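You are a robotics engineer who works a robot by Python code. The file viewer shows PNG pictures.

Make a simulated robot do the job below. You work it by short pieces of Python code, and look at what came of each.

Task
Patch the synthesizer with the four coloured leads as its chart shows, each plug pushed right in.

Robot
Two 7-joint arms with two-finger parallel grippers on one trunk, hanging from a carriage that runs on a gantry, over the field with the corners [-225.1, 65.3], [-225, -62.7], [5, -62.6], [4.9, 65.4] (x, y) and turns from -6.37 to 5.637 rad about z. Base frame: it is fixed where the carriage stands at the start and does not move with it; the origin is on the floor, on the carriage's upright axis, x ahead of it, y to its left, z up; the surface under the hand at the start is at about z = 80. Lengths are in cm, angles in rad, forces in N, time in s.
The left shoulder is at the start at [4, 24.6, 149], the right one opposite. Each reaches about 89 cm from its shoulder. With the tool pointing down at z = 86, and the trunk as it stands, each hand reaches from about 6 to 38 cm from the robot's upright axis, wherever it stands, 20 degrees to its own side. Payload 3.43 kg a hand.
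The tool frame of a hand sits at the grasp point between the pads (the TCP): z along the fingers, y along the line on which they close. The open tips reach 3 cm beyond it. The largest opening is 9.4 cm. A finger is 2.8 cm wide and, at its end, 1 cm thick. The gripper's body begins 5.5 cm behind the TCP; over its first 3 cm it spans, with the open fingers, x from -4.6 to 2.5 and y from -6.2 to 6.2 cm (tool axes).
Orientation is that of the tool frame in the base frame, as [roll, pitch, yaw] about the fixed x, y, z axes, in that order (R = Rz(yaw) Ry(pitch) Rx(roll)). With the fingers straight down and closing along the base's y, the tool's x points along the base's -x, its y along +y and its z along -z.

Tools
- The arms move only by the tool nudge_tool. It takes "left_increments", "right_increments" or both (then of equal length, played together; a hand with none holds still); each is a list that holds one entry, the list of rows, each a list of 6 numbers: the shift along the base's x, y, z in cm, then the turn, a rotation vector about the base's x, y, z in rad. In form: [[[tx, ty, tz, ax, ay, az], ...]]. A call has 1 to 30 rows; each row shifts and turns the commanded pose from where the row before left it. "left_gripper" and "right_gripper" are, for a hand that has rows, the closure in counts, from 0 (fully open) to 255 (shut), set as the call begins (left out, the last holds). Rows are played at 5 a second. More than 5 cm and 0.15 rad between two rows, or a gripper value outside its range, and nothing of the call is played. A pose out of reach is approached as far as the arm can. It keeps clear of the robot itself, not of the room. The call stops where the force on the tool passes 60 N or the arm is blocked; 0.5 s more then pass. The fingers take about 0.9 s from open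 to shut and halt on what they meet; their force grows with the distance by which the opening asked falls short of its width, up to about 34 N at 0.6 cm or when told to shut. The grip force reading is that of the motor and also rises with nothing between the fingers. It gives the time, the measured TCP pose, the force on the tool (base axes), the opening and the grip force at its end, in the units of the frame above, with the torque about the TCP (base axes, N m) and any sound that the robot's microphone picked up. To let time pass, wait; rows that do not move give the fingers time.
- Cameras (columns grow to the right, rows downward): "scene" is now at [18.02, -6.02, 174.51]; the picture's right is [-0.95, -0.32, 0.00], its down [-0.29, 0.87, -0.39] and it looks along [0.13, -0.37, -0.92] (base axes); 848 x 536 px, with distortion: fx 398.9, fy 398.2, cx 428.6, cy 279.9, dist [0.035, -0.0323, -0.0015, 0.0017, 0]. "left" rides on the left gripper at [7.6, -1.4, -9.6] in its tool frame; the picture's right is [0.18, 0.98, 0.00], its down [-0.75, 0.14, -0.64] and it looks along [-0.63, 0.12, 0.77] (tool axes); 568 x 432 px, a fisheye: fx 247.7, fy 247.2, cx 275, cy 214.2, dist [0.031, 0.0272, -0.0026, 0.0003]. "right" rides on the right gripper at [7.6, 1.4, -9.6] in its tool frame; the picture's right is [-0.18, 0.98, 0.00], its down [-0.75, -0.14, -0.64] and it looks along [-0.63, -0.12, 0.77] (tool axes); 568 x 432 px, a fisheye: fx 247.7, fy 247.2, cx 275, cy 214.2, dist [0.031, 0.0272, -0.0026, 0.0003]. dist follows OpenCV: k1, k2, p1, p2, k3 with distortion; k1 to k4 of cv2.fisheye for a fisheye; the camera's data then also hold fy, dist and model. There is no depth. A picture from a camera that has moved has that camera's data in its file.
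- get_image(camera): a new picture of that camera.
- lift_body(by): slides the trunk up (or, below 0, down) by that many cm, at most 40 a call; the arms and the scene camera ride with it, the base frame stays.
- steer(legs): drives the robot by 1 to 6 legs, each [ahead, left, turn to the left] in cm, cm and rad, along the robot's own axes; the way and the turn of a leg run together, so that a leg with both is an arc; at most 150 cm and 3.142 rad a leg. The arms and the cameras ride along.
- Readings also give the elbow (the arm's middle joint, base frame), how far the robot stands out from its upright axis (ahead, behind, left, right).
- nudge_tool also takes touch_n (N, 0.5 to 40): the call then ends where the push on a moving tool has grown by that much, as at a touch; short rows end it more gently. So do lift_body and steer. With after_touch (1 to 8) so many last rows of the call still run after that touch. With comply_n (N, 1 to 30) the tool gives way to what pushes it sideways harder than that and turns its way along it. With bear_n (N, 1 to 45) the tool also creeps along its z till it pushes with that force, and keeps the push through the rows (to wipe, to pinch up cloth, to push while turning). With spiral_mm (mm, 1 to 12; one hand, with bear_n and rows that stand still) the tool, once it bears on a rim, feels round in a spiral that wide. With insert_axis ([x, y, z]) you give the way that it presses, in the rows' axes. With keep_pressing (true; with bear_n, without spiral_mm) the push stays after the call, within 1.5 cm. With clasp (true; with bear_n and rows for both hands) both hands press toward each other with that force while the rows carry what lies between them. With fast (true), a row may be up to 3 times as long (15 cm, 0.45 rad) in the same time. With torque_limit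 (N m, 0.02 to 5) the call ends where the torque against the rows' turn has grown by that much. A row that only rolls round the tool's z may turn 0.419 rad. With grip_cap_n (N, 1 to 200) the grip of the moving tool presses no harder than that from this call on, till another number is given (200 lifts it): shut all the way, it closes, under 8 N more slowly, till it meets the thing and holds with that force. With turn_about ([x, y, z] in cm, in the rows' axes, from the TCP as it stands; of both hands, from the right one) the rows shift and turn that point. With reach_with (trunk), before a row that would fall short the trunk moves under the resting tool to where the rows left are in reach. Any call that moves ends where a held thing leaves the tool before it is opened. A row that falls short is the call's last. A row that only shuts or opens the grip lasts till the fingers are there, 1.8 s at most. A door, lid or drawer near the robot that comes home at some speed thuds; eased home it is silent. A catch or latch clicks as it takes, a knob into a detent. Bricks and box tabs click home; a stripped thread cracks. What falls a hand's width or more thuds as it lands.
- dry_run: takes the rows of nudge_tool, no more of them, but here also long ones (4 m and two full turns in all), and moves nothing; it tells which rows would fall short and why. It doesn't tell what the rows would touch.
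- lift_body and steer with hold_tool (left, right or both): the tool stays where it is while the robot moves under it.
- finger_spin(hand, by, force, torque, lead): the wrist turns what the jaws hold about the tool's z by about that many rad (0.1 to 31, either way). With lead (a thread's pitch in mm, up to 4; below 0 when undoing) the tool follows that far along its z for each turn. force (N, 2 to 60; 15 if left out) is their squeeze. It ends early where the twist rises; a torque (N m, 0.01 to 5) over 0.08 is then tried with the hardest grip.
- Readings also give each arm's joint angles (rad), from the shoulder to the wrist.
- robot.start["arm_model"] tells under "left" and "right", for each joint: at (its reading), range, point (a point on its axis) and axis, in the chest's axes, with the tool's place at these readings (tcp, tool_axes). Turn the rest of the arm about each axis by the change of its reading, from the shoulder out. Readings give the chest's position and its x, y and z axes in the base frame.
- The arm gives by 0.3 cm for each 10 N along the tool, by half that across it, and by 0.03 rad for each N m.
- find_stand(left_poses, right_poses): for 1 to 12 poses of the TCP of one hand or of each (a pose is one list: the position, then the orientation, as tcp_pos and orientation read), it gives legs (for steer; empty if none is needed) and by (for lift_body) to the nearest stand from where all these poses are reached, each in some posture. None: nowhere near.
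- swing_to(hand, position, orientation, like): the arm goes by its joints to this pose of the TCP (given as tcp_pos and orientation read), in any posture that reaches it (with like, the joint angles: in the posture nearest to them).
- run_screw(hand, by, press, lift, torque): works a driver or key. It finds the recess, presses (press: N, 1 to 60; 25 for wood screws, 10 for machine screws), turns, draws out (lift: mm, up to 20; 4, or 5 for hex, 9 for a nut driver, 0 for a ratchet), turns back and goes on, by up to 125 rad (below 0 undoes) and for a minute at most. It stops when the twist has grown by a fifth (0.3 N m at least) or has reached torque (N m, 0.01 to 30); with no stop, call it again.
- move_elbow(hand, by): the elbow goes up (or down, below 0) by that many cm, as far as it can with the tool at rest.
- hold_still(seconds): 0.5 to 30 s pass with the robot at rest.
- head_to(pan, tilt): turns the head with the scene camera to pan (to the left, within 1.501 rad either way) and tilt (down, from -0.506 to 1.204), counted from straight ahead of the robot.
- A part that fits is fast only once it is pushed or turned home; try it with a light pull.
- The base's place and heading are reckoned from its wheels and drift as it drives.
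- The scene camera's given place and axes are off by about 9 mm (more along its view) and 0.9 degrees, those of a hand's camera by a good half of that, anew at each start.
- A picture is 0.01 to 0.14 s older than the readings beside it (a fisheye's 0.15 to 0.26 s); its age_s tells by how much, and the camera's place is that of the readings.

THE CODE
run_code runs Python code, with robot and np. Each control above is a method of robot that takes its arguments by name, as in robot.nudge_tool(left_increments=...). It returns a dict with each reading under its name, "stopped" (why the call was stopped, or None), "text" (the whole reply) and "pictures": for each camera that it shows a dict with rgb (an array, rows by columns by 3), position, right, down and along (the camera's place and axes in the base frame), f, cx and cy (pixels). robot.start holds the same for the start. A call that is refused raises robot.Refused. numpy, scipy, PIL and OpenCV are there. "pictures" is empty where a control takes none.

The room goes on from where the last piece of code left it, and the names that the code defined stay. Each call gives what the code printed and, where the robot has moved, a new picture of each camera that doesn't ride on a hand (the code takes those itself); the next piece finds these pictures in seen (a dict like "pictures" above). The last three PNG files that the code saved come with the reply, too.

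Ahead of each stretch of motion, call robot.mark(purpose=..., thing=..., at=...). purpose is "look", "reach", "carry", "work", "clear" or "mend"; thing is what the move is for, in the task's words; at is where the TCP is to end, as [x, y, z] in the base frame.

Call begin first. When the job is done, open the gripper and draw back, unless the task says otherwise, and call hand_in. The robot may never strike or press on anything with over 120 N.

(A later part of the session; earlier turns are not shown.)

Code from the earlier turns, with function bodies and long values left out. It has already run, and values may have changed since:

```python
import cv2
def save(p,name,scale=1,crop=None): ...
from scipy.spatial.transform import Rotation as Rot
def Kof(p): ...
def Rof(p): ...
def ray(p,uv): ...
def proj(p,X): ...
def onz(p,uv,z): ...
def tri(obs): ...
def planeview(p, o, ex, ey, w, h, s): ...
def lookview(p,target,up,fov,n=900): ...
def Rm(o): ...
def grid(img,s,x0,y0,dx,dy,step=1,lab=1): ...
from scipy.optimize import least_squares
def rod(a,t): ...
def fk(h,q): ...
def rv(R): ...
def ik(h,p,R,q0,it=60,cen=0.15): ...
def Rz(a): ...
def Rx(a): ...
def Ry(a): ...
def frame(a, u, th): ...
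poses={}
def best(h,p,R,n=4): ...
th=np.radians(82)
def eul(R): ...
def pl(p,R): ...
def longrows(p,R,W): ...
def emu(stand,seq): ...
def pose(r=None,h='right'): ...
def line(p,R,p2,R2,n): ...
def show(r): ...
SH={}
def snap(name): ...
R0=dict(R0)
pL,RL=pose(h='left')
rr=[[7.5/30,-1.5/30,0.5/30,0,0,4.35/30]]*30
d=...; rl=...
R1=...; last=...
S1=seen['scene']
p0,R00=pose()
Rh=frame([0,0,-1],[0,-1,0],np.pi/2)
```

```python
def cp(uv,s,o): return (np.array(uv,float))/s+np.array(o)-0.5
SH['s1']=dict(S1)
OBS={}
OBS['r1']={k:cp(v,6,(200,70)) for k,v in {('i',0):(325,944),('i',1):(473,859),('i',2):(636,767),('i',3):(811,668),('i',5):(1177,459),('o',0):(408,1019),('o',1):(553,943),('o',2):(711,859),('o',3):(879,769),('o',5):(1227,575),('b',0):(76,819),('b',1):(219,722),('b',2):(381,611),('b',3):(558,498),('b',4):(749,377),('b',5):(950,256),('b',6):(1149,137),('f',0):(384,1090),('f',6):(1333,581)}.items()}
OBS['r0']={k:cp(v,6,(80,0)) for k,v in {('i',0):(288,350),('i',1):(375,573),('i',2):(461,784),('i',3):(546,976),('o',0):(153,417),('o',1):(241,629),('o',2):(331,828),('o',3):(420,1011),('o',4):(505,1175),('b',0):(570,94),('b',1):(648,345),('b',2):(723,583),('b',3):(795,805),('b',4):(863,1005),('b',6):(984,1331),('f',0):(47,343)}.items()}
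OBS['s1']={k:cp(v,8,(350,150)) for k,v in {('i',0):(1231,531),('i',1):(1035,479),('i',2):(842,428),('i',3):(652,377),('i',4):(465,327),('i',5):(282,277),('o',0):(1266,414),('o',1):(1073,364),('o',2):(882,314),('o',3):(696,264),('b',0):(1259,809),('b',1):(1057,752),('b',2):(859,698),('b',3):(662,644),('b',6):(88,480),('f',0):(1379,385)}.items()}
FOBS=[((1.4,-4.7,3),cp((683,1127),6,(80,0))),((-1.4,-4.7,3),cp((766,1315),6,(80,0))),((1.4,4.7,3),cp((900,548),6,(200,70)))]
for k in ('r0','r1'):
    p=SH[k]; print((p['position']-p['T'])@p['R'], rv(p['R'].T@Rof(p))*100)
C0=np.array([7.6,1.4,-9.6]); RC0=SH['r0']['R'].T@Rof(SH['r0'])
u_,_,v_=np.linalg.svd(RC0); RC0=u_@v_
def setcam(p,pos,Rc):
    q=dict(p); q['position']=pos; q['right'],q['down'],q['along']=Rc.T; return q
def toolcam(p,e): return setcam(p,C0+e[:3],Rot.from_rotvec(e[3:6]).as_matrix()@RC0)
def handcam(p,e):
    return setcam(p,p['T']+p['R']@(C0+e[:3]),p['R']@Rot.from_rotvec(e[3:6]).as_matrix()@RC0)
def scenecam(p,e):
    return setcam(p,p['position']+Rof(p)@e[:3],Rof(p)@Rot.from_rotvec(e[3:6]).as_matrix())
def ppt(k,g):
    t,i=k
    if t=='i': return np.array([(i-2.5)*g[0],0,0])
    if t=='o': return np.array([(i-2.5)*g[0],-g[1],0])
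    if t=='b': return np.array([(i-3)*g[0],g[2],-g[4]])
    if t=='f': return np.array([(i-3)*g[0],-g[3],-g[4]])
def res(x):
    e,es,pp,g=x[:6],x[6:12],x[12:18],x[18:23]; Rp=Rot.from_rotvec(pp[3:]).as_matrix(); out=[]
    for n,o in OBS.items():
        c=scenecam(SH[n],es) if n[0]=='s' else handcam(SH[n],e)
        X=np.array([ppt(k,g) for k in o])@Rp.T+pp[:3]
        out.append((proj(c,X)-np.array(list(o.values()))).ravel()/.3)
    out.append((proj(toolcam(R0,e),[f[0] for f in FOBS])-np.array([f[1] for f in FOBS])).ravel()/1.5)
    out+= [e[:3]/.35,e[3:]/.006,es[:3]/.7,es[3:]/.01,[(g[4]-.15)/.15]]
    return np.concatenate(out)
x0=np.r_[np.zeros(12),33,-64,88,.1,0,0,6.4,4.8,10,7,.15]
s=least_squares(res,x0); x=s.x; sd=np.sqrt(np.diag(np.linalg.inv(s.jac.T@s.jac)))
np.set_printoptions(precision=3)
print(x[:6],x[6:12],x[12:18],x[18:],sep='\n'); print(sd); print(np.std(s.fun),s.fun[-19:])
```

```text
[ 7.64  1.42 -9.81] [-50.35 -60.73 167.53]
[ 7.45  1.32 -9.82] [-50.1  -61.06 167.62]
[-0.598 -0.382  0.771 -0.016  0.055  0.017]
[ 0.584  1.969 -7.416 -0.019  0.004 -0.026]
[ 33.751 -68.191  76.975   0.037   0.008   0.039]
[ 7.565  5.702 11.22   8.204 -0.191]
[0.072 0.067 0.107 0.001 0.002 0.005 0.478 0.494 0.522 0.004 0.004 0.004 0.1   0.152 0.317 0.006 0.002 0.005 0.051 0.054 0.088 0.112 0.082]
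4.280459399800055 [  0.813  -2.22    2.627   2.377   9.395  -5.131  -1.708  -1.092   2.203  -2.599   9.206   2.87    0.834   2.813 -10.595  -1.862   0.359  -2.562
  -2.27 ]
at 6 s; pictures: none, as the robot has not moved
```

```python
def cam(p,e): return setcam(p,p['position']+Rof(p)@e[:3],Rof(p)@Rot.from_rotvec(e[3:6]).as_matrix())
def res(x,free=False):
    e,es,pp,g=x[:6],x[6:12],x[12:18],x[18:23]; Rp=Rot.from_rotvec(pp[3:]).as_matrix(); out=[]
    for n,o in OBS.items():
        c=cam(SH[n],es) if n[0]=='s' else cam(SH[n],e+(x[23:29] if n=='r1' else 0))
        X=np.array([ppt(k,g) for k in o])@Rp.T+pp[:3]
        out.append((proj(c,X)-np.array(list(o.values()))).ravel()/.3)
    out+= [e[:3]/.35,e[3:]/.006,es[:3]/.7,es[3:]/.01,[(g[4]-.15)/.15],x[23:26]/(5 if free else .1),x[26:29]/(.2 if free else .003)]
    return np.concatenate(out)
x0=np.r_[np.zeros(12),33,-64,88,.1,0,0,6.4,4.8,10,7,.15,np.zeros(6)]
for fr in (False,True):
    s=least_squares(res,x0,args=(fr,)); x=s.x; sd=np.sqrt(np.diag(np.linalg.inv(s.jac.T@s.jac)))
    print(x[:6],x[6:12],x[12:18],x[18:23],x[23:],sep='\n'); print(sd); print(np.std(s.fun)); print(np.round(s.fun,1))
c=toolcam(R0,np.zeros(6)); print(proj(c,[f[0] for f in FOBS]),[f[1] for f in FOBS]); print(onz(c,[f[1] for f in FOBS],3))
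```

```text
[-0.176  0.095  0.062  0.027  0.001  0.006]
[ 0.399  0.219 -0.039 -0.009  0.003 -0.008]
[ 32.995 -64.436  85.215   0.015  -0.001   0.021]
[6.54  4.831 9.502 7.278 0.053]
[-0.007 -0.007  0.     0.003 -0.034  0.046]
[0.126 0.27  0.255 0.003 0.004 0.004 0.455 0.504 0.651 0.005 0.004 0.005 0.13  0.226 0.641 0.006 0.003 0.005 0.072 0.063 0.112 0.117 0.073 0.099
 0.091 0.086 0.003 0.003 0.002]
2.170093514221302
[ -0.3  -0.1   0.8  -0.    1.3  -0.5   1.2  -0.5  -0.9   1.5  -1.    1.1  -0.2   0.4   0.1   0.   -0.3  -0.4  -2.3   1.6  -1.6  -1.5  -1.1  -1.9
  -0.4  -0.3   1.7  -1.8   3.1  -1.3   2.3  -0.5   2.1   1.8  -3.8   0.1  -4.1   2.4   0.2   1.1  -0.4   0.3   0.3  -0.3   0.7   0.5   0.2   1.6
   0.4   0.6   0.4   0.6   0.5   0.8   0.9   1.6  -2.8   0.3  -3.1  -2.6  -1.5  -2.8   0.6  -2.7   2.2  -2.    2.8   0.7   1.3   2.9  -0.3   1.
  -0.    0.8   0.3   0.5   0.4   0.4   0.5   0.1  -0.2  -0.   -0.5   0.2  -0.3  -0.1   0.4  -0.2   0.1  -0.    0.9   0.    0.4   0.2  -0.4  -0.5
  -0.3  -1.   -0.4   0.   -0.5  -1.4  -0.5   0.3   0.2   4.4   0.2   1.    0.6   0.3  -0.1  -0.9   0.3  -0.8  -0.6  -0.1  -0.1   0.    1.  -11.2
  15.4]
[-0.03   0.    -0.034  0.    -0.    -0.001]
[-0.106  0.138  0.055 -0.003 -0.002  0.002]
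[ 33.888 -64.424  86.09    0.003  -0.008   0.012]
[6.504 4.761 9.353 7.262 0.144]
[ 1.423 -0.371 -0.614  0.019 -0.049  0.069]
[0.333 0.332 0.338 0.005 0.005 0.005 0.5   0.529 0.689 0.006 0.005 0.005 0.445 0.547 0.717 0.008 0.006 0.005 0.084 0.07  0.127 0.126 0.073 0.666
 0.486 0.381 0.01  0.008 0.006]
0.5025282519568416
[ 0.8  0.2  0.9  0.5  0.8  0.1  0.6 -0.2  0.1  0.2  0.2  0.7  0.4  0.3  0.3 -0.   0.  -0.5 -0.3  0.2  0.6 -0.5 -0.6 -0.5 -1.4  1.4 -0.6 -0.3  0.3
 -0.4 -0.3 -0.8  0.4 -0.1 -1.1 -1.  -1.1  0.9  0.5 -0.2 -0.   0.4  0.4  0.4  0.3  1.  -0.2 -0.8  0.2 -0.4  0.3  0.1  0.1  0.2 -0.   0.4 -0.2  0.6
 -1.2 -0.5 -0.5  0.   0.4 -0.1  0.9 -0.3 -1.  -0.4 -0.  -0.5 -0.2  1.  -0.   0.8  0.2  0.4  0.3  0.3  0.4 -0.  -0.2 -0.2 -0.3  0.3 -0.2 -0.1  0.3
 -0.1 -0.  -0.   0.6  0.1  0.2  0.3 -0.5 -0.5 -0.4 -0.9  0.1  0.1 -0.1 -1.5 -0.1  0.  -0.1  0.1 -0.  -0.1 -0.2  0.2  0.1 -0.3 -0.2  0.2 -0.   0.3
 -0.1 -0.1  0.1 -0.2  0.3]
[[194.348 172.214]
 [209.484 207.929]
 [353.07  145.927]] [array([193.333, 187.333]), array([207.167, 218.667]), array([349.5  , 160.833])]
[[ 0.376 -5.174  3.   ]
 [-2.267 -5.196  3.   ]
 [ 0.467  4.467  3.   ]]
at 6 s; pictures: none, as the robot has not moved
```

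```python
def snap(name,n=4):
    ims=[]
    for i in range(n+1):
        r=robot.get_image(camera='right'); ims.append(r['pictures']['right']['rgb'].astype(float))
    p=dict(r['pictures']['right']); p['rgb']=np.mean(ims[1:],0).round().astype(np.uint8)
    p['T'],p['R']=pose(r if 'right_tcp_pos' in r else last); SH[name]=p; return p
r=robot.get_image(camera='right'); print(r['text'])
R1=snap('r1b'); print(R1['position'],SH['r1']['position'],R1['T'])
def find_jack(p,c,X,Rp,kind,rad=.6):
    # rectify around the predicted jack, find the centre of symmetry
    s=30;w=3.2
    im=planeview(setcam(p,c['position'],Rof(c)),X-Rp[:,0]*w/2+Rp[:,1]*w/2,Rp[:,0],-Rp[:,1],w+1/s,w+1/s,s).astype(np.float32).mean(2)
    n=21; yy,xx=np.mgrid[-n:n+1,-n:n+1]/s; rr=np.hypot(xx,yy)
    t=-np.exp(-rr**2/(2*.22**2)) if kind=='i' else np.exp(-(rr-.38)**2/(2*.13**2))
    m=cv2.matchTemplate(im,t.astype(np.float32),cv2.TM_CCOEFF_NORMED)
    c0=w/2*s-n; Y,Xg=np.mgrid[:m.shape[0],:m.shape[1]]; mm=np.where(np.hypot(Y-c0,Xg-c0)<rad*s,m,-1)
    j,i=np.unravel_index(mm.argmax(),m.shape)
    di=(m[j,i-1]-m[j,i+1])/2/(m[j,i-1]-2*m[j,i]+m[j,i+1]); dj=(m[j-1,i]-m[j+1,i])/2/(m[j-1,i]-2*m[j,i]+m[j+1,i])
    Xf=X+Rp[:,0]*(i+di-c0)/s-Rp[:,1]*(j+dj-c0)/s
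    return proj(c,Xf)[0],m[j,i]
pp=x[12:18];g=x[18:23];Rp=Rot.from_rotvec(pp[3:]).as_matrix()
OBS['r1b']={}
for t in 'io':
    for i in range(6):
        uv,sc=find_jack(R1,cam(R1,x[:6]),Rp@ppt((t,i),g)+pp[:3],Rp,t,.85); print(t,i,uv,sc,proj(cam(R1,x[:6]),Rp@ppt((t,i),g)+pp[:3]))
        if sc>.7: OBS['r1b'][(t,i)]=uv
save(R1,'a.png',6,(200,70,440,260))
```

```text
taken
[ 40.29 -38.51 124.82] [ 40.29 -38.51 124.82] [ 36.43 -45.09 115.04]
i 0 [252.676 228.539] 0.4697746 [[247.372 218.709]]
i 1 [272.291 208.326] 0.7206863 [[273.687 206.078]]
i 2 [299.468 192.733] 0.6917829 [[302.473 192.344]]
i 3 [334.703 181.028] 0.9166238 [[333.134 177.812]]
i 4 [365.092 164.357] 0.32641393 [[364.798 162.906]]
i 5 [395.822 146.193] 0.9403972 [[396.488 148.088]]
o 0 [259.751 229.77 ] 0.4414919 [[260.073 232.514]]
o 1 [285.118 223.534] 0.56264454 [[285.673 221.144]]
o 2 [309.778 210.027] 0.52860993 [[313.374 208.738]]
o 3 [345.999 197.996] 0.5396296 [[342.626 195.523]]
o 4 [376.399 180.974] 0.45603624 [[372.669 181.829]]
o 5 [404.126 165.45 ] 0.6764695 [[402.674 168.032]]
at 6 s; pictures: a.png
```

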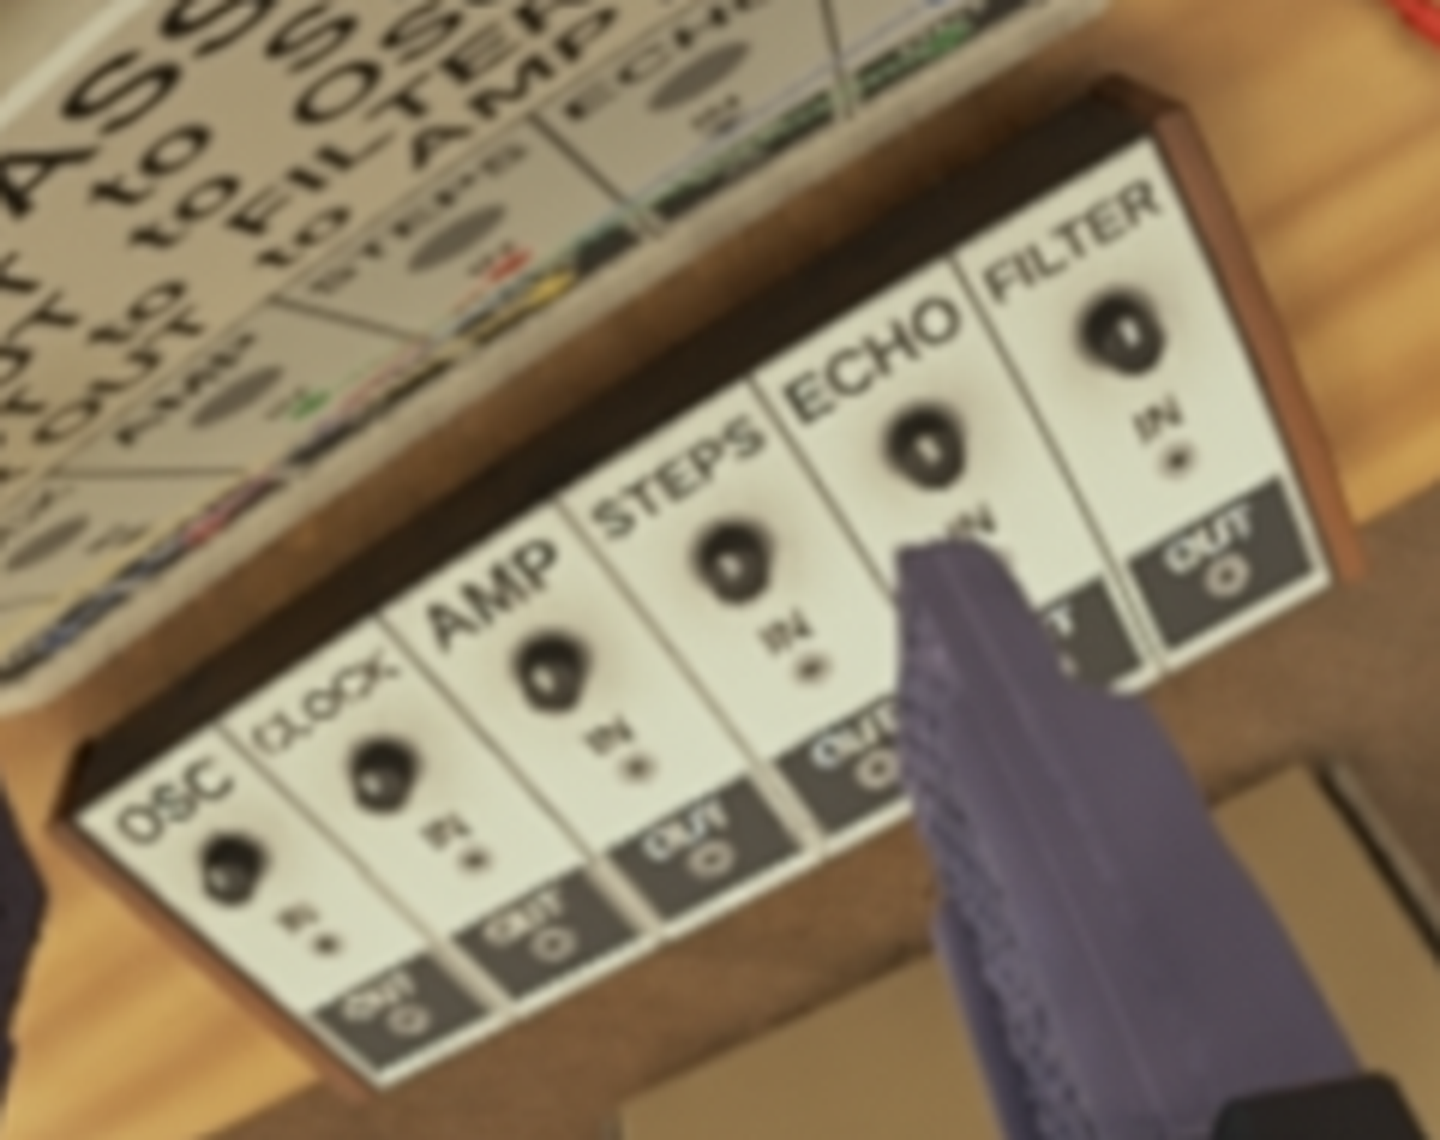

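```python
print(R1['age_s'],SH['r1']['age_s'])
last=robot.hold_still(seconds=0.5); show(last)
R1=snap('r1b'); print(R1['position'],R1['age_s'])
save(R1,'a.png',6,(200,70,440,260))
```

```text
0.245 0.245
{'stopped': None, 'time_s': 6.9, 'right_tcp_pos': [36.43, -45.07, 115.04], 'right_orientation': [3.141, 0.002, 1.208], 'right_wrist_force': [0.9, 0.3, 0.9], 'right_wrist_torque': [-0.05, -0.03, 0.03], 'right_opening': 9.41, 'right_grasp_force': 0.0, 'right_joint angles': [-0.646, 2.302, -0.106, 2.056, -0.565, 0.164, -1.986], 'right_elbow': [20.04, -50.13, 165.14]}
[ 40.41 -38.45 124.75] 0.223
at 7 s; pictures: scene, a.png
```

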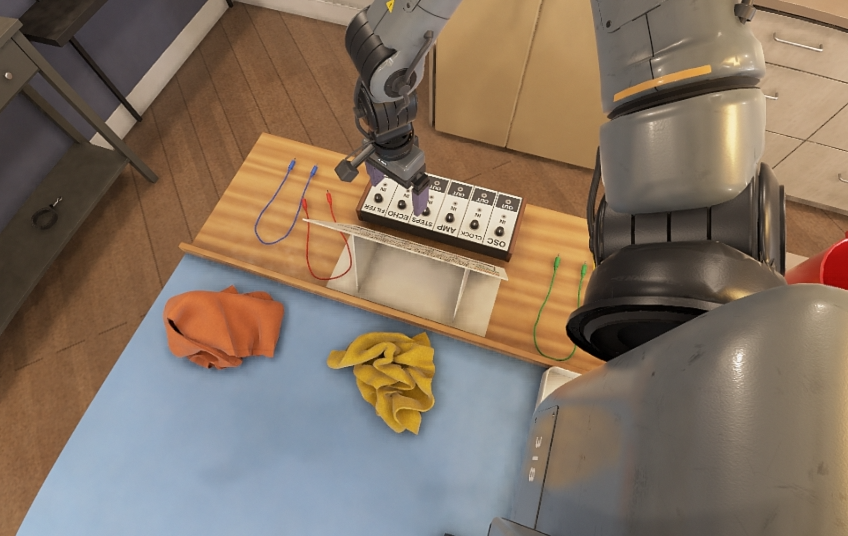

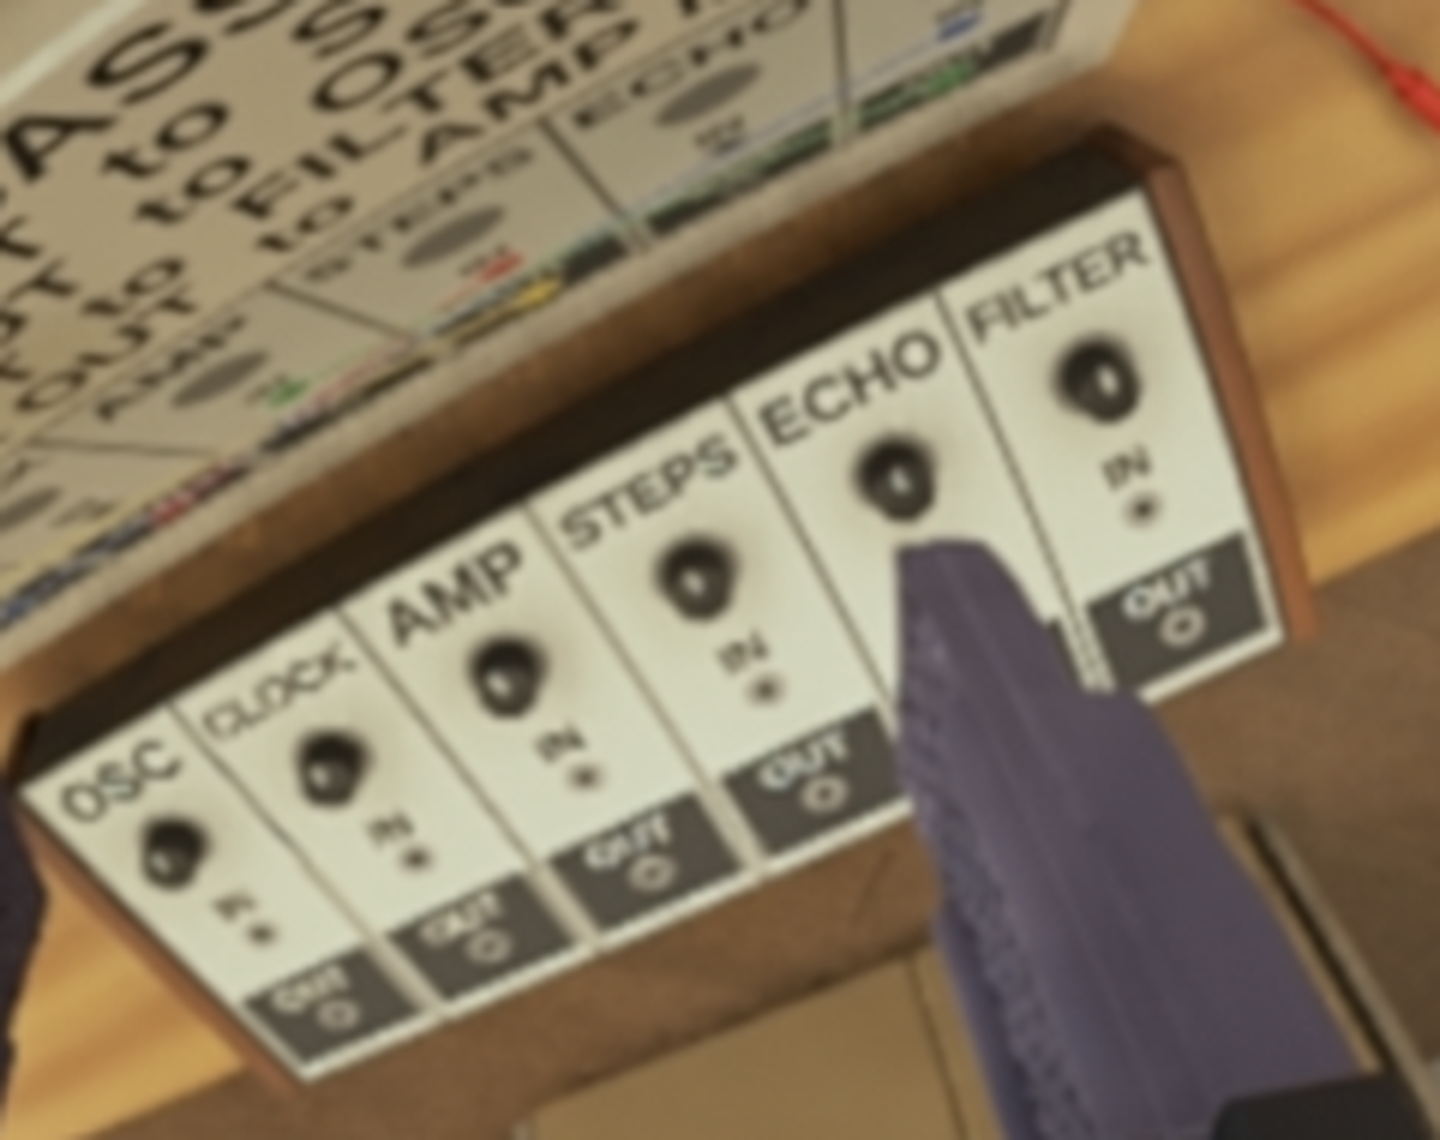

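```python
OBS.pop('r1'); OBS['r1b']={}
for t in 'io':
    for i in (0,1,2,3,5):
        uv,sc=find_jack(R1,cam(R1,x[:6]),Rp@ppt((t,i),g)+pp[:3],Rp,t,.85); print(t,i,(uv+.5-[200,70])*6,sc)
        if sc>.6: OBS['r1b'][(t,i)]=uv
OBS['r1b'].update({k:cp(v,6,(200,70)) for k,v in {('b',0):(21,791),('b',1):(169,703),('b',2):(338,604),('b',3):(524,501),('b',4):(726,395),('b',5):(936,289),('b',6):(1143,188),('f',0):(309,1083),('f',6):(1283,638)}.items()})
s=least_squares(res,x0); x=s.x; sd=np.sqrt(np.diag(np.linalg.inv(s.jac.T@s.jac)))
print(x[:6],x[6:12],x[12:18],x[18:23],sep='\n'); print(sd); print(np.std(s.fun)); print(np.round(s.fun,1))
print((R1['position']-R1['T'])@R1['R'])
print('chart corner')
save(R1,'a.png',2)
```

```text
i 0 [284.694 891.049] 0.15430388
i 1 [450.559 829.076] 0.41156882
i 2 [617.306 738.529] 0.22970788
i 3 [826.052 659.809] 0.322629
i 5 [1127.281  252.933] 0.10196826
o 0 [314.052 975.394] 0.21185537
o 1 [491.612 902.798] 0.20515306
o 2 [662.863 824.908] 0.25588462
o 3 [841.073 741.23 ] 0.24482957
o 5 [1229.513  602.743] 0.50094795
[ 0.139 -0.293 -0.419  0.009 -0.002 -0.003]
[-0.062  0.249  0.47  -0.004  0.005 -0.002]
[ 32.991 -64.035  86.49    0.005   0.001   0.012]
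[6.435 4.711 9.316 7.164 0.124]
[0.114 0.27  0.25  0.002 0.004 0.004 0.452 0.506 0.644 0.005 0.004 0.005 0.09  0.195 0.625 0.006 0.003 0.005 0.07  0.064 0.114 0.123 0.095 0.1
 0.1   0.1   0.003 0.003 0.003]
0.5038794208876978
[ 0.2  0.  -0.4  0.6  0.   0.4 -0.1  0.9 -0.3 -0.7  0.1 -0.4  0.1 -0.1 -0.2 -0.1 -0.3  0.   0.2  0.5 -0.8 -0.5 -0.1  0.1  0.8  0.1  1.1 -0.2 -0.9
 -0.3  0.2 -0.5 -0.2  0.8 -0.   0.6  0.2  0.3  0.4  0.2  0.5 -0.1  0.  -0.1 -0.4  0.2 -0.2 -0.1  0.4 -0.1  0.1  0.1  0.5  0.2  0.   0.4 -0.7 -0.4
 -0.5 -0.8 -0.   0.4 -0.2 -1.4 -0.4  0.3  0.1  0.1  0.1  1.   0.9  0.5  0.4 -0.2 -0.7 -0.3 -0.8 -0.5 -0.2 -1.4  0.8  0.3  0.4 -0.8 -1.2  1.5 -0.4
 -0.4 -0.1  0.4  0.7 -0.4  0.5 -0.2 -0.2  0.   0.   0.   0.   0.   0. ]
[ 7.582  1.377 -9.724]
chart corner
at 7 s; pictures: a.png
```

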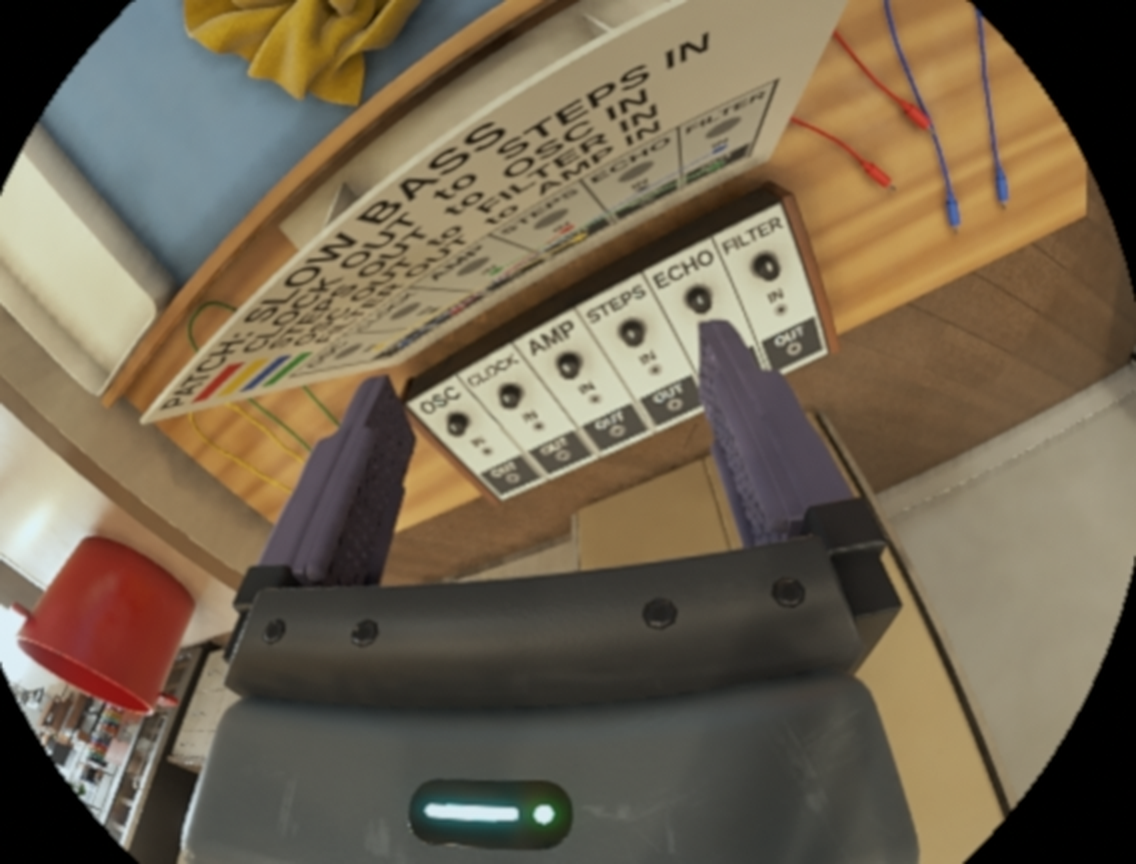

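```python
pp=x[12:18];g=x[18:23];Rp=Rot.from_rotvec(pp[3:]).as_matrix()
for t in 'io':
    for i in (0,1,2,3,5):
        uv,sc=find_jack(R1,cam(R1,x[:6]),Rp@ppt((t,i),g)+pp[:3],Rp,t,.85); print(t,i,(uv+.5-[200,70])*6,sc)
        if sc>.6: OBS['r1b'][(t,i)]=uv
s=least_squares(res,x0); x=s.x; print(x[:23]); E=x[:6].copy(); ES=x[6:12].copy()
cs,c1=cam(S1,ES),cam(R1,E)
print('chart corner',tri([(cs,(507.5,280)),(c1,(70,210))]))
for n,a,b in [('b2',(584,330),(1002,187)),('b1',(628,342),(953,213)),('r1',(658,394),(877,175)),('r2',(610,408),(918,117)),('bench corner',(526,266),(1086,215))]:
    print(n,tri([(cs,np.array(a)/2-.5),(c1,np.array(b)/2-.5)]))
p0,R00=pose()
for xy in [(0,0),(8,-3)]:
  for z in (104,108,112,116,120,124):
    ok=[]
    for el in (0.0,.5):
      for az in (1.57,2.2):
        for roll in (0,1.57,-1.57):
            zt=np.array([np.cos(az)*np.cos(el),np.sin(az)*np.cos(el),np.sin(el)]); xt=np.array([0,0,-1.]); xt-=zt*(zt@xt); xt/=np.linalg.norm(xt)
            R=np.array([xt,np.cross(zt,xt),zt]).T@Rz(roll)
            if ok: continue
            t=robot.dry_run(right_increments=[longrows(p0,R00,[(np.array([*xy,z],float),R)])])['text']
            if 'every row' in t or 'another posture' in t: ok.append((el,az,roll))
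    print(xy,z,ok)
```

```text
i 0 [261.453 934.249] 0.9192252
i 1 [416.408 859.037] 0.92687446
i 2 [585.3   777.639] 0.92633295
i 3 [765.876 690.239] 0.92566985
i 5 [1143.474  509.405] 0.94031084
o 0 [ 338.771 1013.748] 0.75367737
o 1 [488.885 946.726] 0.69926256
o 2 [651.819 871.675] 0.6933453
o 3 [824.322 793.331] 0.73165584
o 5 [1183.121  626.23 ] 0.6810412
[  0.177  -0.306  -0.44    0.008  -0.003  -0.003  -0.046   0.262   0.498  -0.004   0.005  -0.001  32.983 -63.987  86.611   0.005   0.001   0.012
   6.428   4.694   9.283   7.183   0.174]
chart corner (array([ 13.053, -37.769, 106.972]), [0.11463579248307104, 0.11463579248307654])
b2 (array([ 77.437, -64.014,  82.92 ]), [0.027509222984732875, 0.02750922298475793])
b1 (array([ 71.335, -64.846,  82.016]), [0.14931722758156582, 0.14931722758158325])
r1 (array([ 63.256, -57.534,  82.788]), [0.10835366811831462, 0.10835366811829905])
r2 (array([ 69.27 , -54.125,  81.804]), [0.1898614272152901, 0.18986142721532281])
bench corner (array([ 90.579, -71.957,  82.731]), [0.12620090808203305, 0.12620090808201773])
(0, 0) 104 [(0.0, 1.57, 0)]
(0, 0) 108 [(0.0, 1.57, 0)]
(0, 0) 112 [(0.0, 1.57, 0)]
(0, 0) 116 [(0.0, 1.57, 0)]
(0, 0) 120 [(0.0, 1.57, 0)]
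(0, 0) 124 [(0.0, 2.2, 0)]
(8, -3) 104 [(0.0, 1.57, 0)]
(8, -3) 108 [(0.0, 1.57, 0)]
(8, -3) 112 [(0.0, 1.57, 0)]
(8, -3) 116 [(0.0, 1.57, 0)]
(8, -3) 120 [(0.0, 1.57, 0)]
(8, -3) 124 [(0.0, 2.2, 0)]
at 7 s; pictures: scene
```

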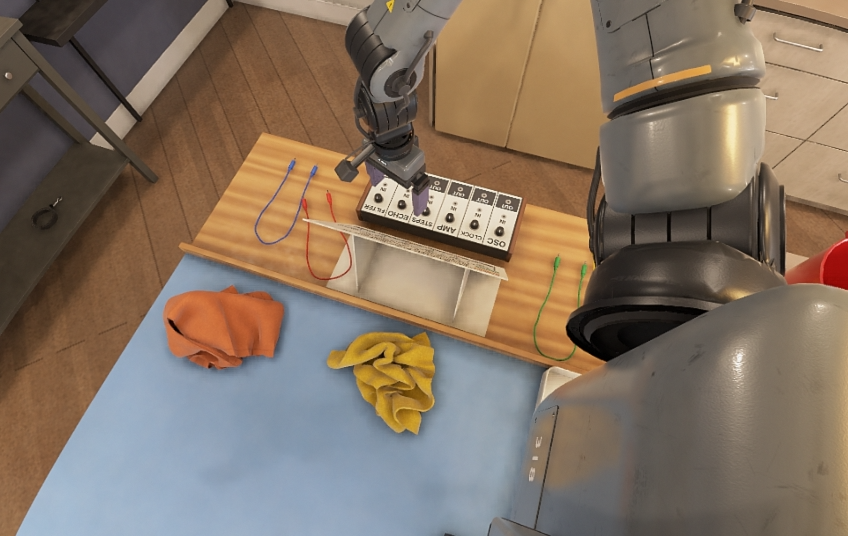

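```python
pp=x[12:18];g=x[18:23];Rp=Rot.from_rotvec(pp[3:]).as_matrix()
JK={'oi':('i',0),'oo':('o',0),'co':('o',1),'ai':('i',2),'si':('i',3),'so':('o',3),'fi':('i',5),'fo':('o',5)}
for k,v in JK.items():
    R=frame([0,0,-1],[0,-1,0],th); poses[k]=(Rp@ppt(v,g)+pp[:3]+[0,0,2.3]-2.6*R[:,2],R)
def emu(stand,seq):
    x,y,hd,z=stand; bx,by,bh=last['robot x, y, heading']; ch=np.array(last['chest position']); Rc=np.array(last['chest axes']).T
    T=lambda p,R:(Rc@Rz(-hd)@(p-[x,y,z])+ch,Rc@Rz(-hd)@R)
    W=[]
    for k in seq:
        p,R=poses[k]; up=np.array([p[0],p[1],96.])
        W+=[T(up,R),T(p,R),T(up,R)]
    try:
        r=robot.dry_run(right_increments=[longrows(*pose(),W)])
        print(stand,seq,r['text'][:200])
    except Exception as e: print(e)
for s_ in [(4,-58,.75,143),(4,-58,.75,139),(4,-52,.7,141),(4,-60,.6,141)]:
    emu(s_,['r1','si','r2','co','b1'])
    emu(s_,['r1','si','b1','fi','b2','oo'])
```

```text
(4, -58, 0.75, 143) ['r1', 'si', 'r2', 'co', 'b1'] right hand would fall short: row 1, 2, 3, 4 (row 1: joint 1, 2 at its end (1 is at the shoulder); short by 3.7 cm and 0.052 rad; another posture of the arm reaches the last pose; with reach_with the r
(4, -58, 0.75, 143) ['r1', 'si', 'b1', 'fi', 'b2', 'oo'] right hand would fall short: row 1, 2, 3, 4 (row 1: joint 1, 2 at its end (1 is at the shoulder); short by 3.7 cm and 0.052 rad; another posture of the arm reaches the last pose; with reach_with the r
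(4, -58, 0.75, 139) ['r1', 'si', 'r2', 'co', 'b1'] right hand would fall short: row 1, 2, 3 (row 1: joint 1, 2 at its end (1 is at the shoulder); short by 0.3 cm and 0.0 rad; another posture of the arm reaches the last pose; with reach_with the robot 
(4, -58, 0.75, 139) ['r1', 'si', 'b1', 'fi', 'b2', 'oo'] right hand would fall short: row 1, 2, 3, 7, 8, 9, 13, 14, 15, 16 (row 1: joint 1, 2 at its end (1 is at the shoulder); short by 0.3 cm and 0.0 rad; another posture of the arm reaches the last pose; w
(4, -52, 0.7, 141) ['r1', 'si', 'r2', 'co', 'b1'] right hand would fall short: row 1, 2, 3 (row 1: joint 1, 2 at its end (1 is at the shoulder); short by 0.9 cm and 0.017 rad; another posture of the arm reaches the last pose; with reach_with the robo
(4, -52, 0.7, 141) ['r1', 'si', 'b1', 'fi', 'b2', 'oo'] right hand would fall short: row 1, 2, 3, 7, 8, 9, 10, 14 (row 1: joint 1, 2 at its end (1 is at the shoulder); short by 0.9 cm and 0.017 rad; another posture of the arm reaches the last pose; with re
(4, -60, 0.6, 141) ['r1', 'si', 'r2', 'co', 'b1'] right hand would fall short: row 1, 2, 3, 4, 5, 6, 7, 8, 9, 10, 11, 12, 13, 14, 15 (row 1: joint 1, 2 at its end (1 is at the shoulder); short by 7.7 cm and 0.122 rad; another posture of the arm reach
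(4, -60, 0.6, 141) ['r1', 'si', 'b1', 'fi', 'b2', 'oo'] right hand would fall short: row 1, 2, 3, 4, 5, 6, 7, 8, 9, 10, 11, 12, 13, 14, 15, 16 (row 1: joint 1, 2 at its end (1 is at the shoulder); short by 7.7 cm and 0.122 rad; another posture of the arm r
at 7 s; pictures: scene
```

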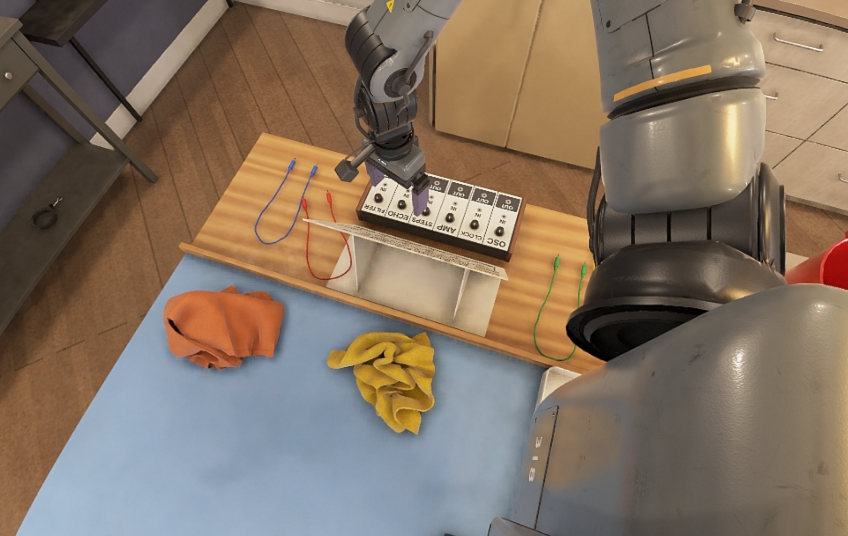

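```python
def leg_to(x,y,hd):
    bx,by,bh=last['robot x, y, heading']; t=hd-bh
    k=1 if abs(t)<1e-6 else (t/2)/np.sin(t/2)
    v=Rz(-bh-t/2)@np.array([x-bx,y-by,0])*k
    return [float(v[0]),float(v[1]),float(t)]
robot.mark(purpose='reach',thing='red lead',at=[63,-58,86])
lg=leg_to(4,-58,.75); print(lg)
last=robot.steer(legs=[lg]); print(last['text'])
```

```text
[-18.297764148890273, -56.65349533763874, 0.753]
time_s: 11.3
left_tcp_pos: [44.79, 27.73, 121.99]
left_orientation: [3.138, 0.788, -3.089]
left_wrist_force: [-0.5, -0.3, 0.4]
left_wrist_torque: [-0.02, 0.01, 0.02]
left_opening: 9.41
left_grasp_force: 0.1
left_joint angles: [-0.002, -0.134, 0.07, 2.311, 0.621, -1.497, -0.768]
left_elbow: [4.45, 16.12, 115.47]
right_tcp_pos: [37.65, -47.39, 115.11]
right_orientation: [-3.141, 0.001, 1.264]
right_wrist_force: [-0.9, 0.0, -0.4]
right_wrist_torque: [0.01, -0.01, -0.01]
right_opening: 9.41
right_grasp_force: 0.1
right_joint angles: [-0.649, 2.302, -0.105, 2.054, -0.565, 0.164, -1.984]
right_elbow: [21.39, -53.33, 164.72]
trunk travel left (down, up): [-64.3, 13.8]
robot x, y, heading: [-1.34, -4.41, 0.056]
stands out: [51.0, 9.4, 35.8, 58.0]
chest position: [-1.35, -4.45, 149.05]
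chest axes: [[0.9983, 0.0575, 0.0], [-0.0575, 0.9983, 0.0], [0.0, 0.0, 1.0]]
head pan, tilt: [-1.248, 1.166]
stops so far: 1
stopped in leg 1: the robot was blocked (the scanner: something stands in the base's way); the commanded pose is now the measured one
at 11 s; pictures: scene
```

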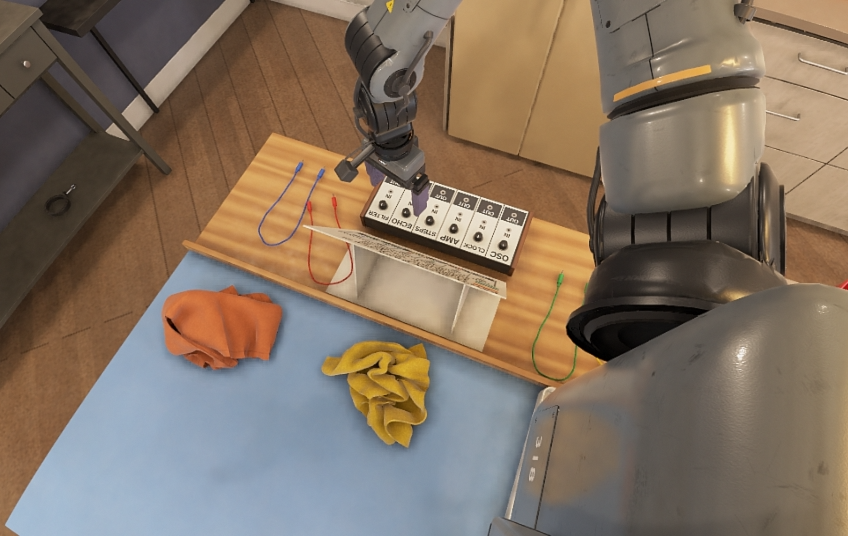

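```python
robot.mark(purpose='look',thing='the way to the synthesizer',at=[float(v) for v in pose()[0]])
last=robot.head_to(pan=-1.5,tilt=0.1); print(last['stopped'],last['time_s'])
S2=robot.get_image(camera='scene')['pictures']['scene']; save(S2,'a.png',2); print({k:v for k,v in S2.items() if k!='rgb'})
R2=snap('r2',2); save(R2,'b.png',2)
```

```text
None 13.1
{'position': array([ 15.98, -13.91, 184.44]), 'right': array([-0.992, -0.128,  0.   ]), 'down': array([-0.013,  0.099, -0.995]), 'along': array([ 0.127, -0.987, -0.1  ]), 'f': 398.9, 'cx': 428.6, 'cy': 279.9, 'fy': 398.2, 'dist': array([ 0.035, -0.032, -0.002,  0.002,  0.   ]), 'model': 'radial', 'age_s': 0.016}
at 13 s; pictures: scene, a.png, b.png
```

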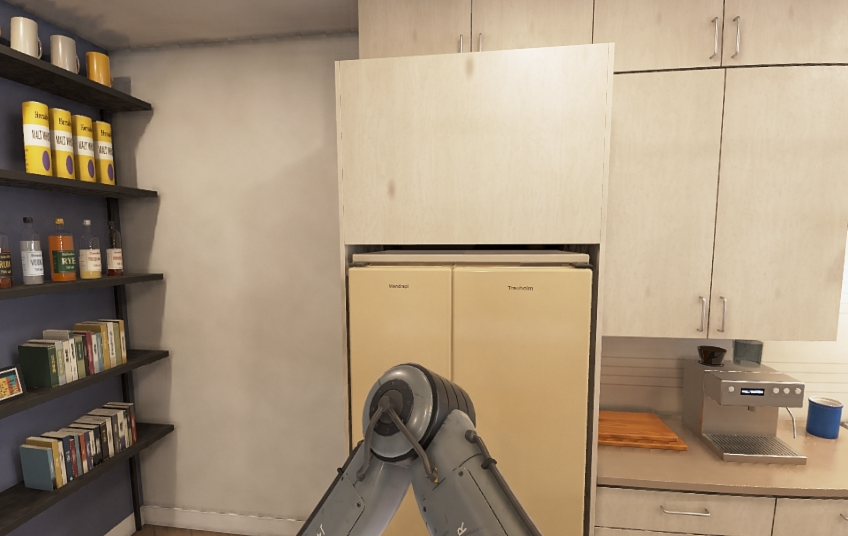

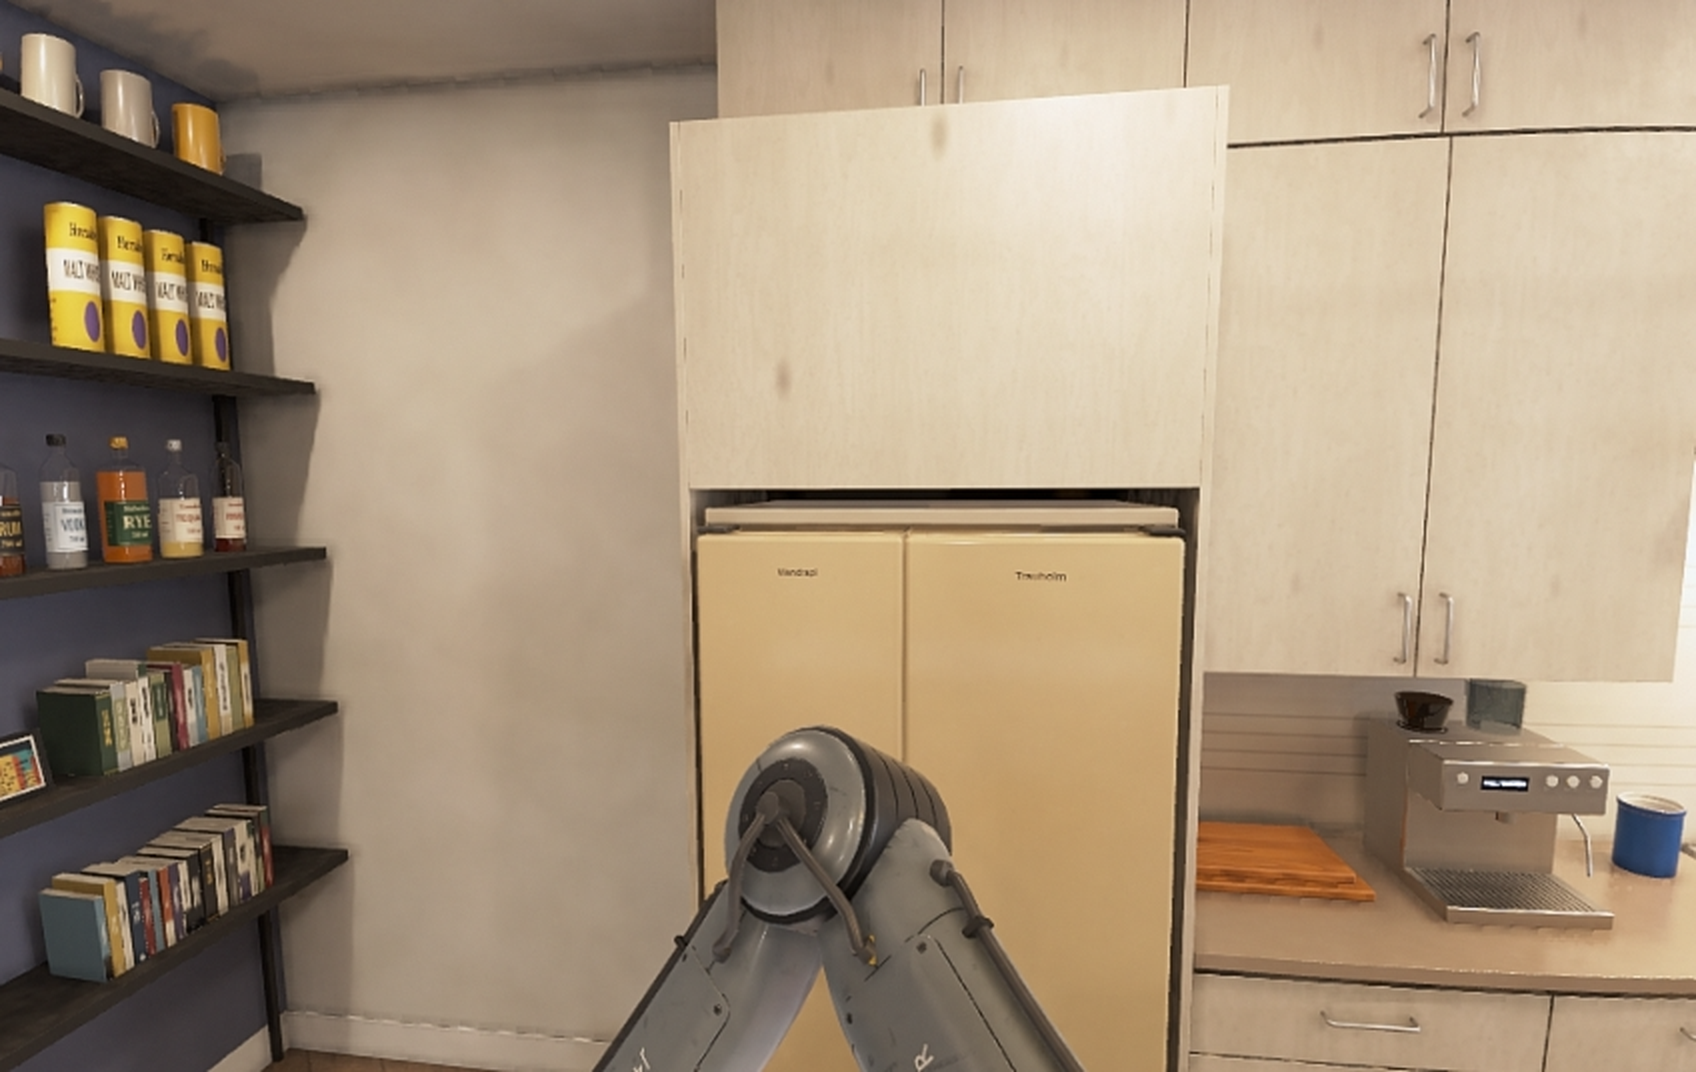

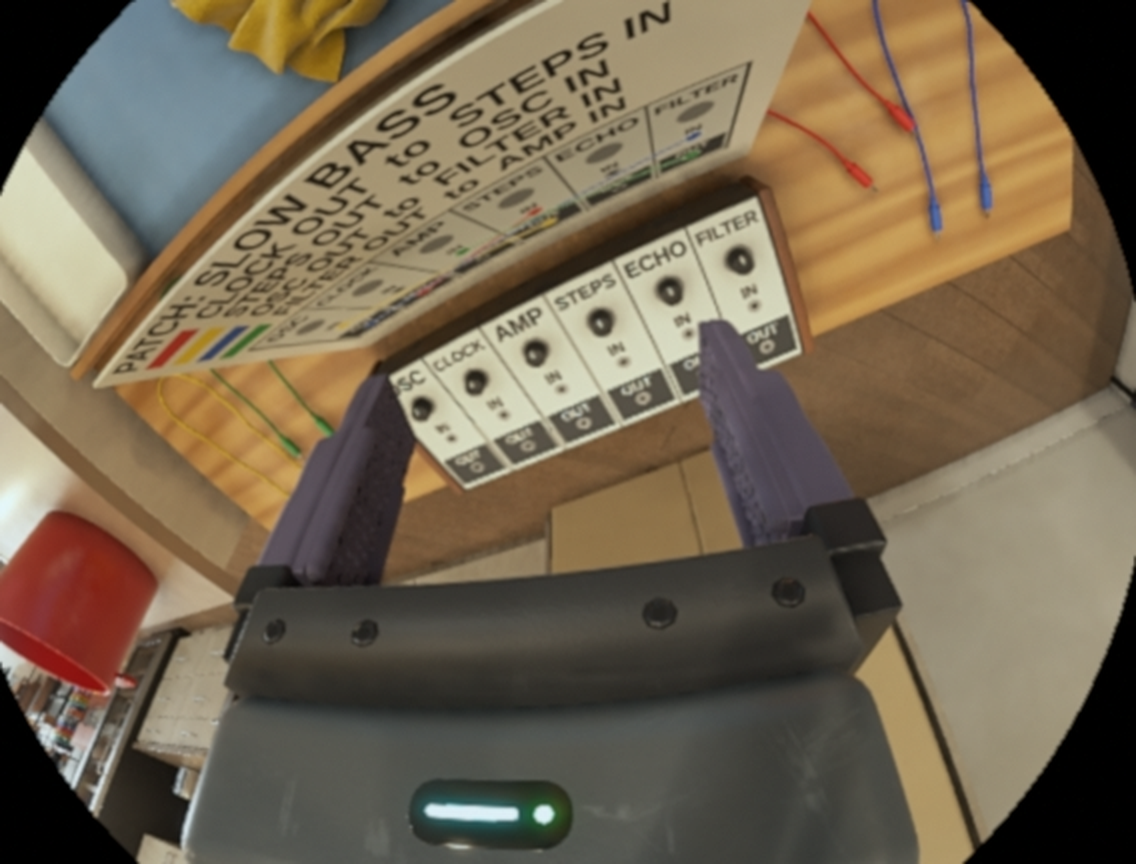

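```python
last=robot.head_to(pan=1.5,tilt=0.85); print(last['stopped'],last['time_s'])
S3=robot.get_image(camera='scene')['pictures']['scene']; save(S3,'a.png',2); print({k:v for k,v in S3.items() if k!='rgb'})
```

```text
None 16.1
{'position': array([ 14.74,   5.15, 176.91]), 'right': array([ 1.   , -0.013,  0.   ]), 'down': array([-0.009, -0.751, -0.66 ]), 'along': array([ 0.008,  0.66 , -0.751]), 'f': 398.9, 'cx': 428.6, 'cy': 279.9, 'fy': 398.2, 'dist': array([ 0.035, -0.032, -0.002,  0.002,  0.   ]), 'model': 'radial', 'age_s': 0.022}
at 16 s; pictures: scene, a.png
```

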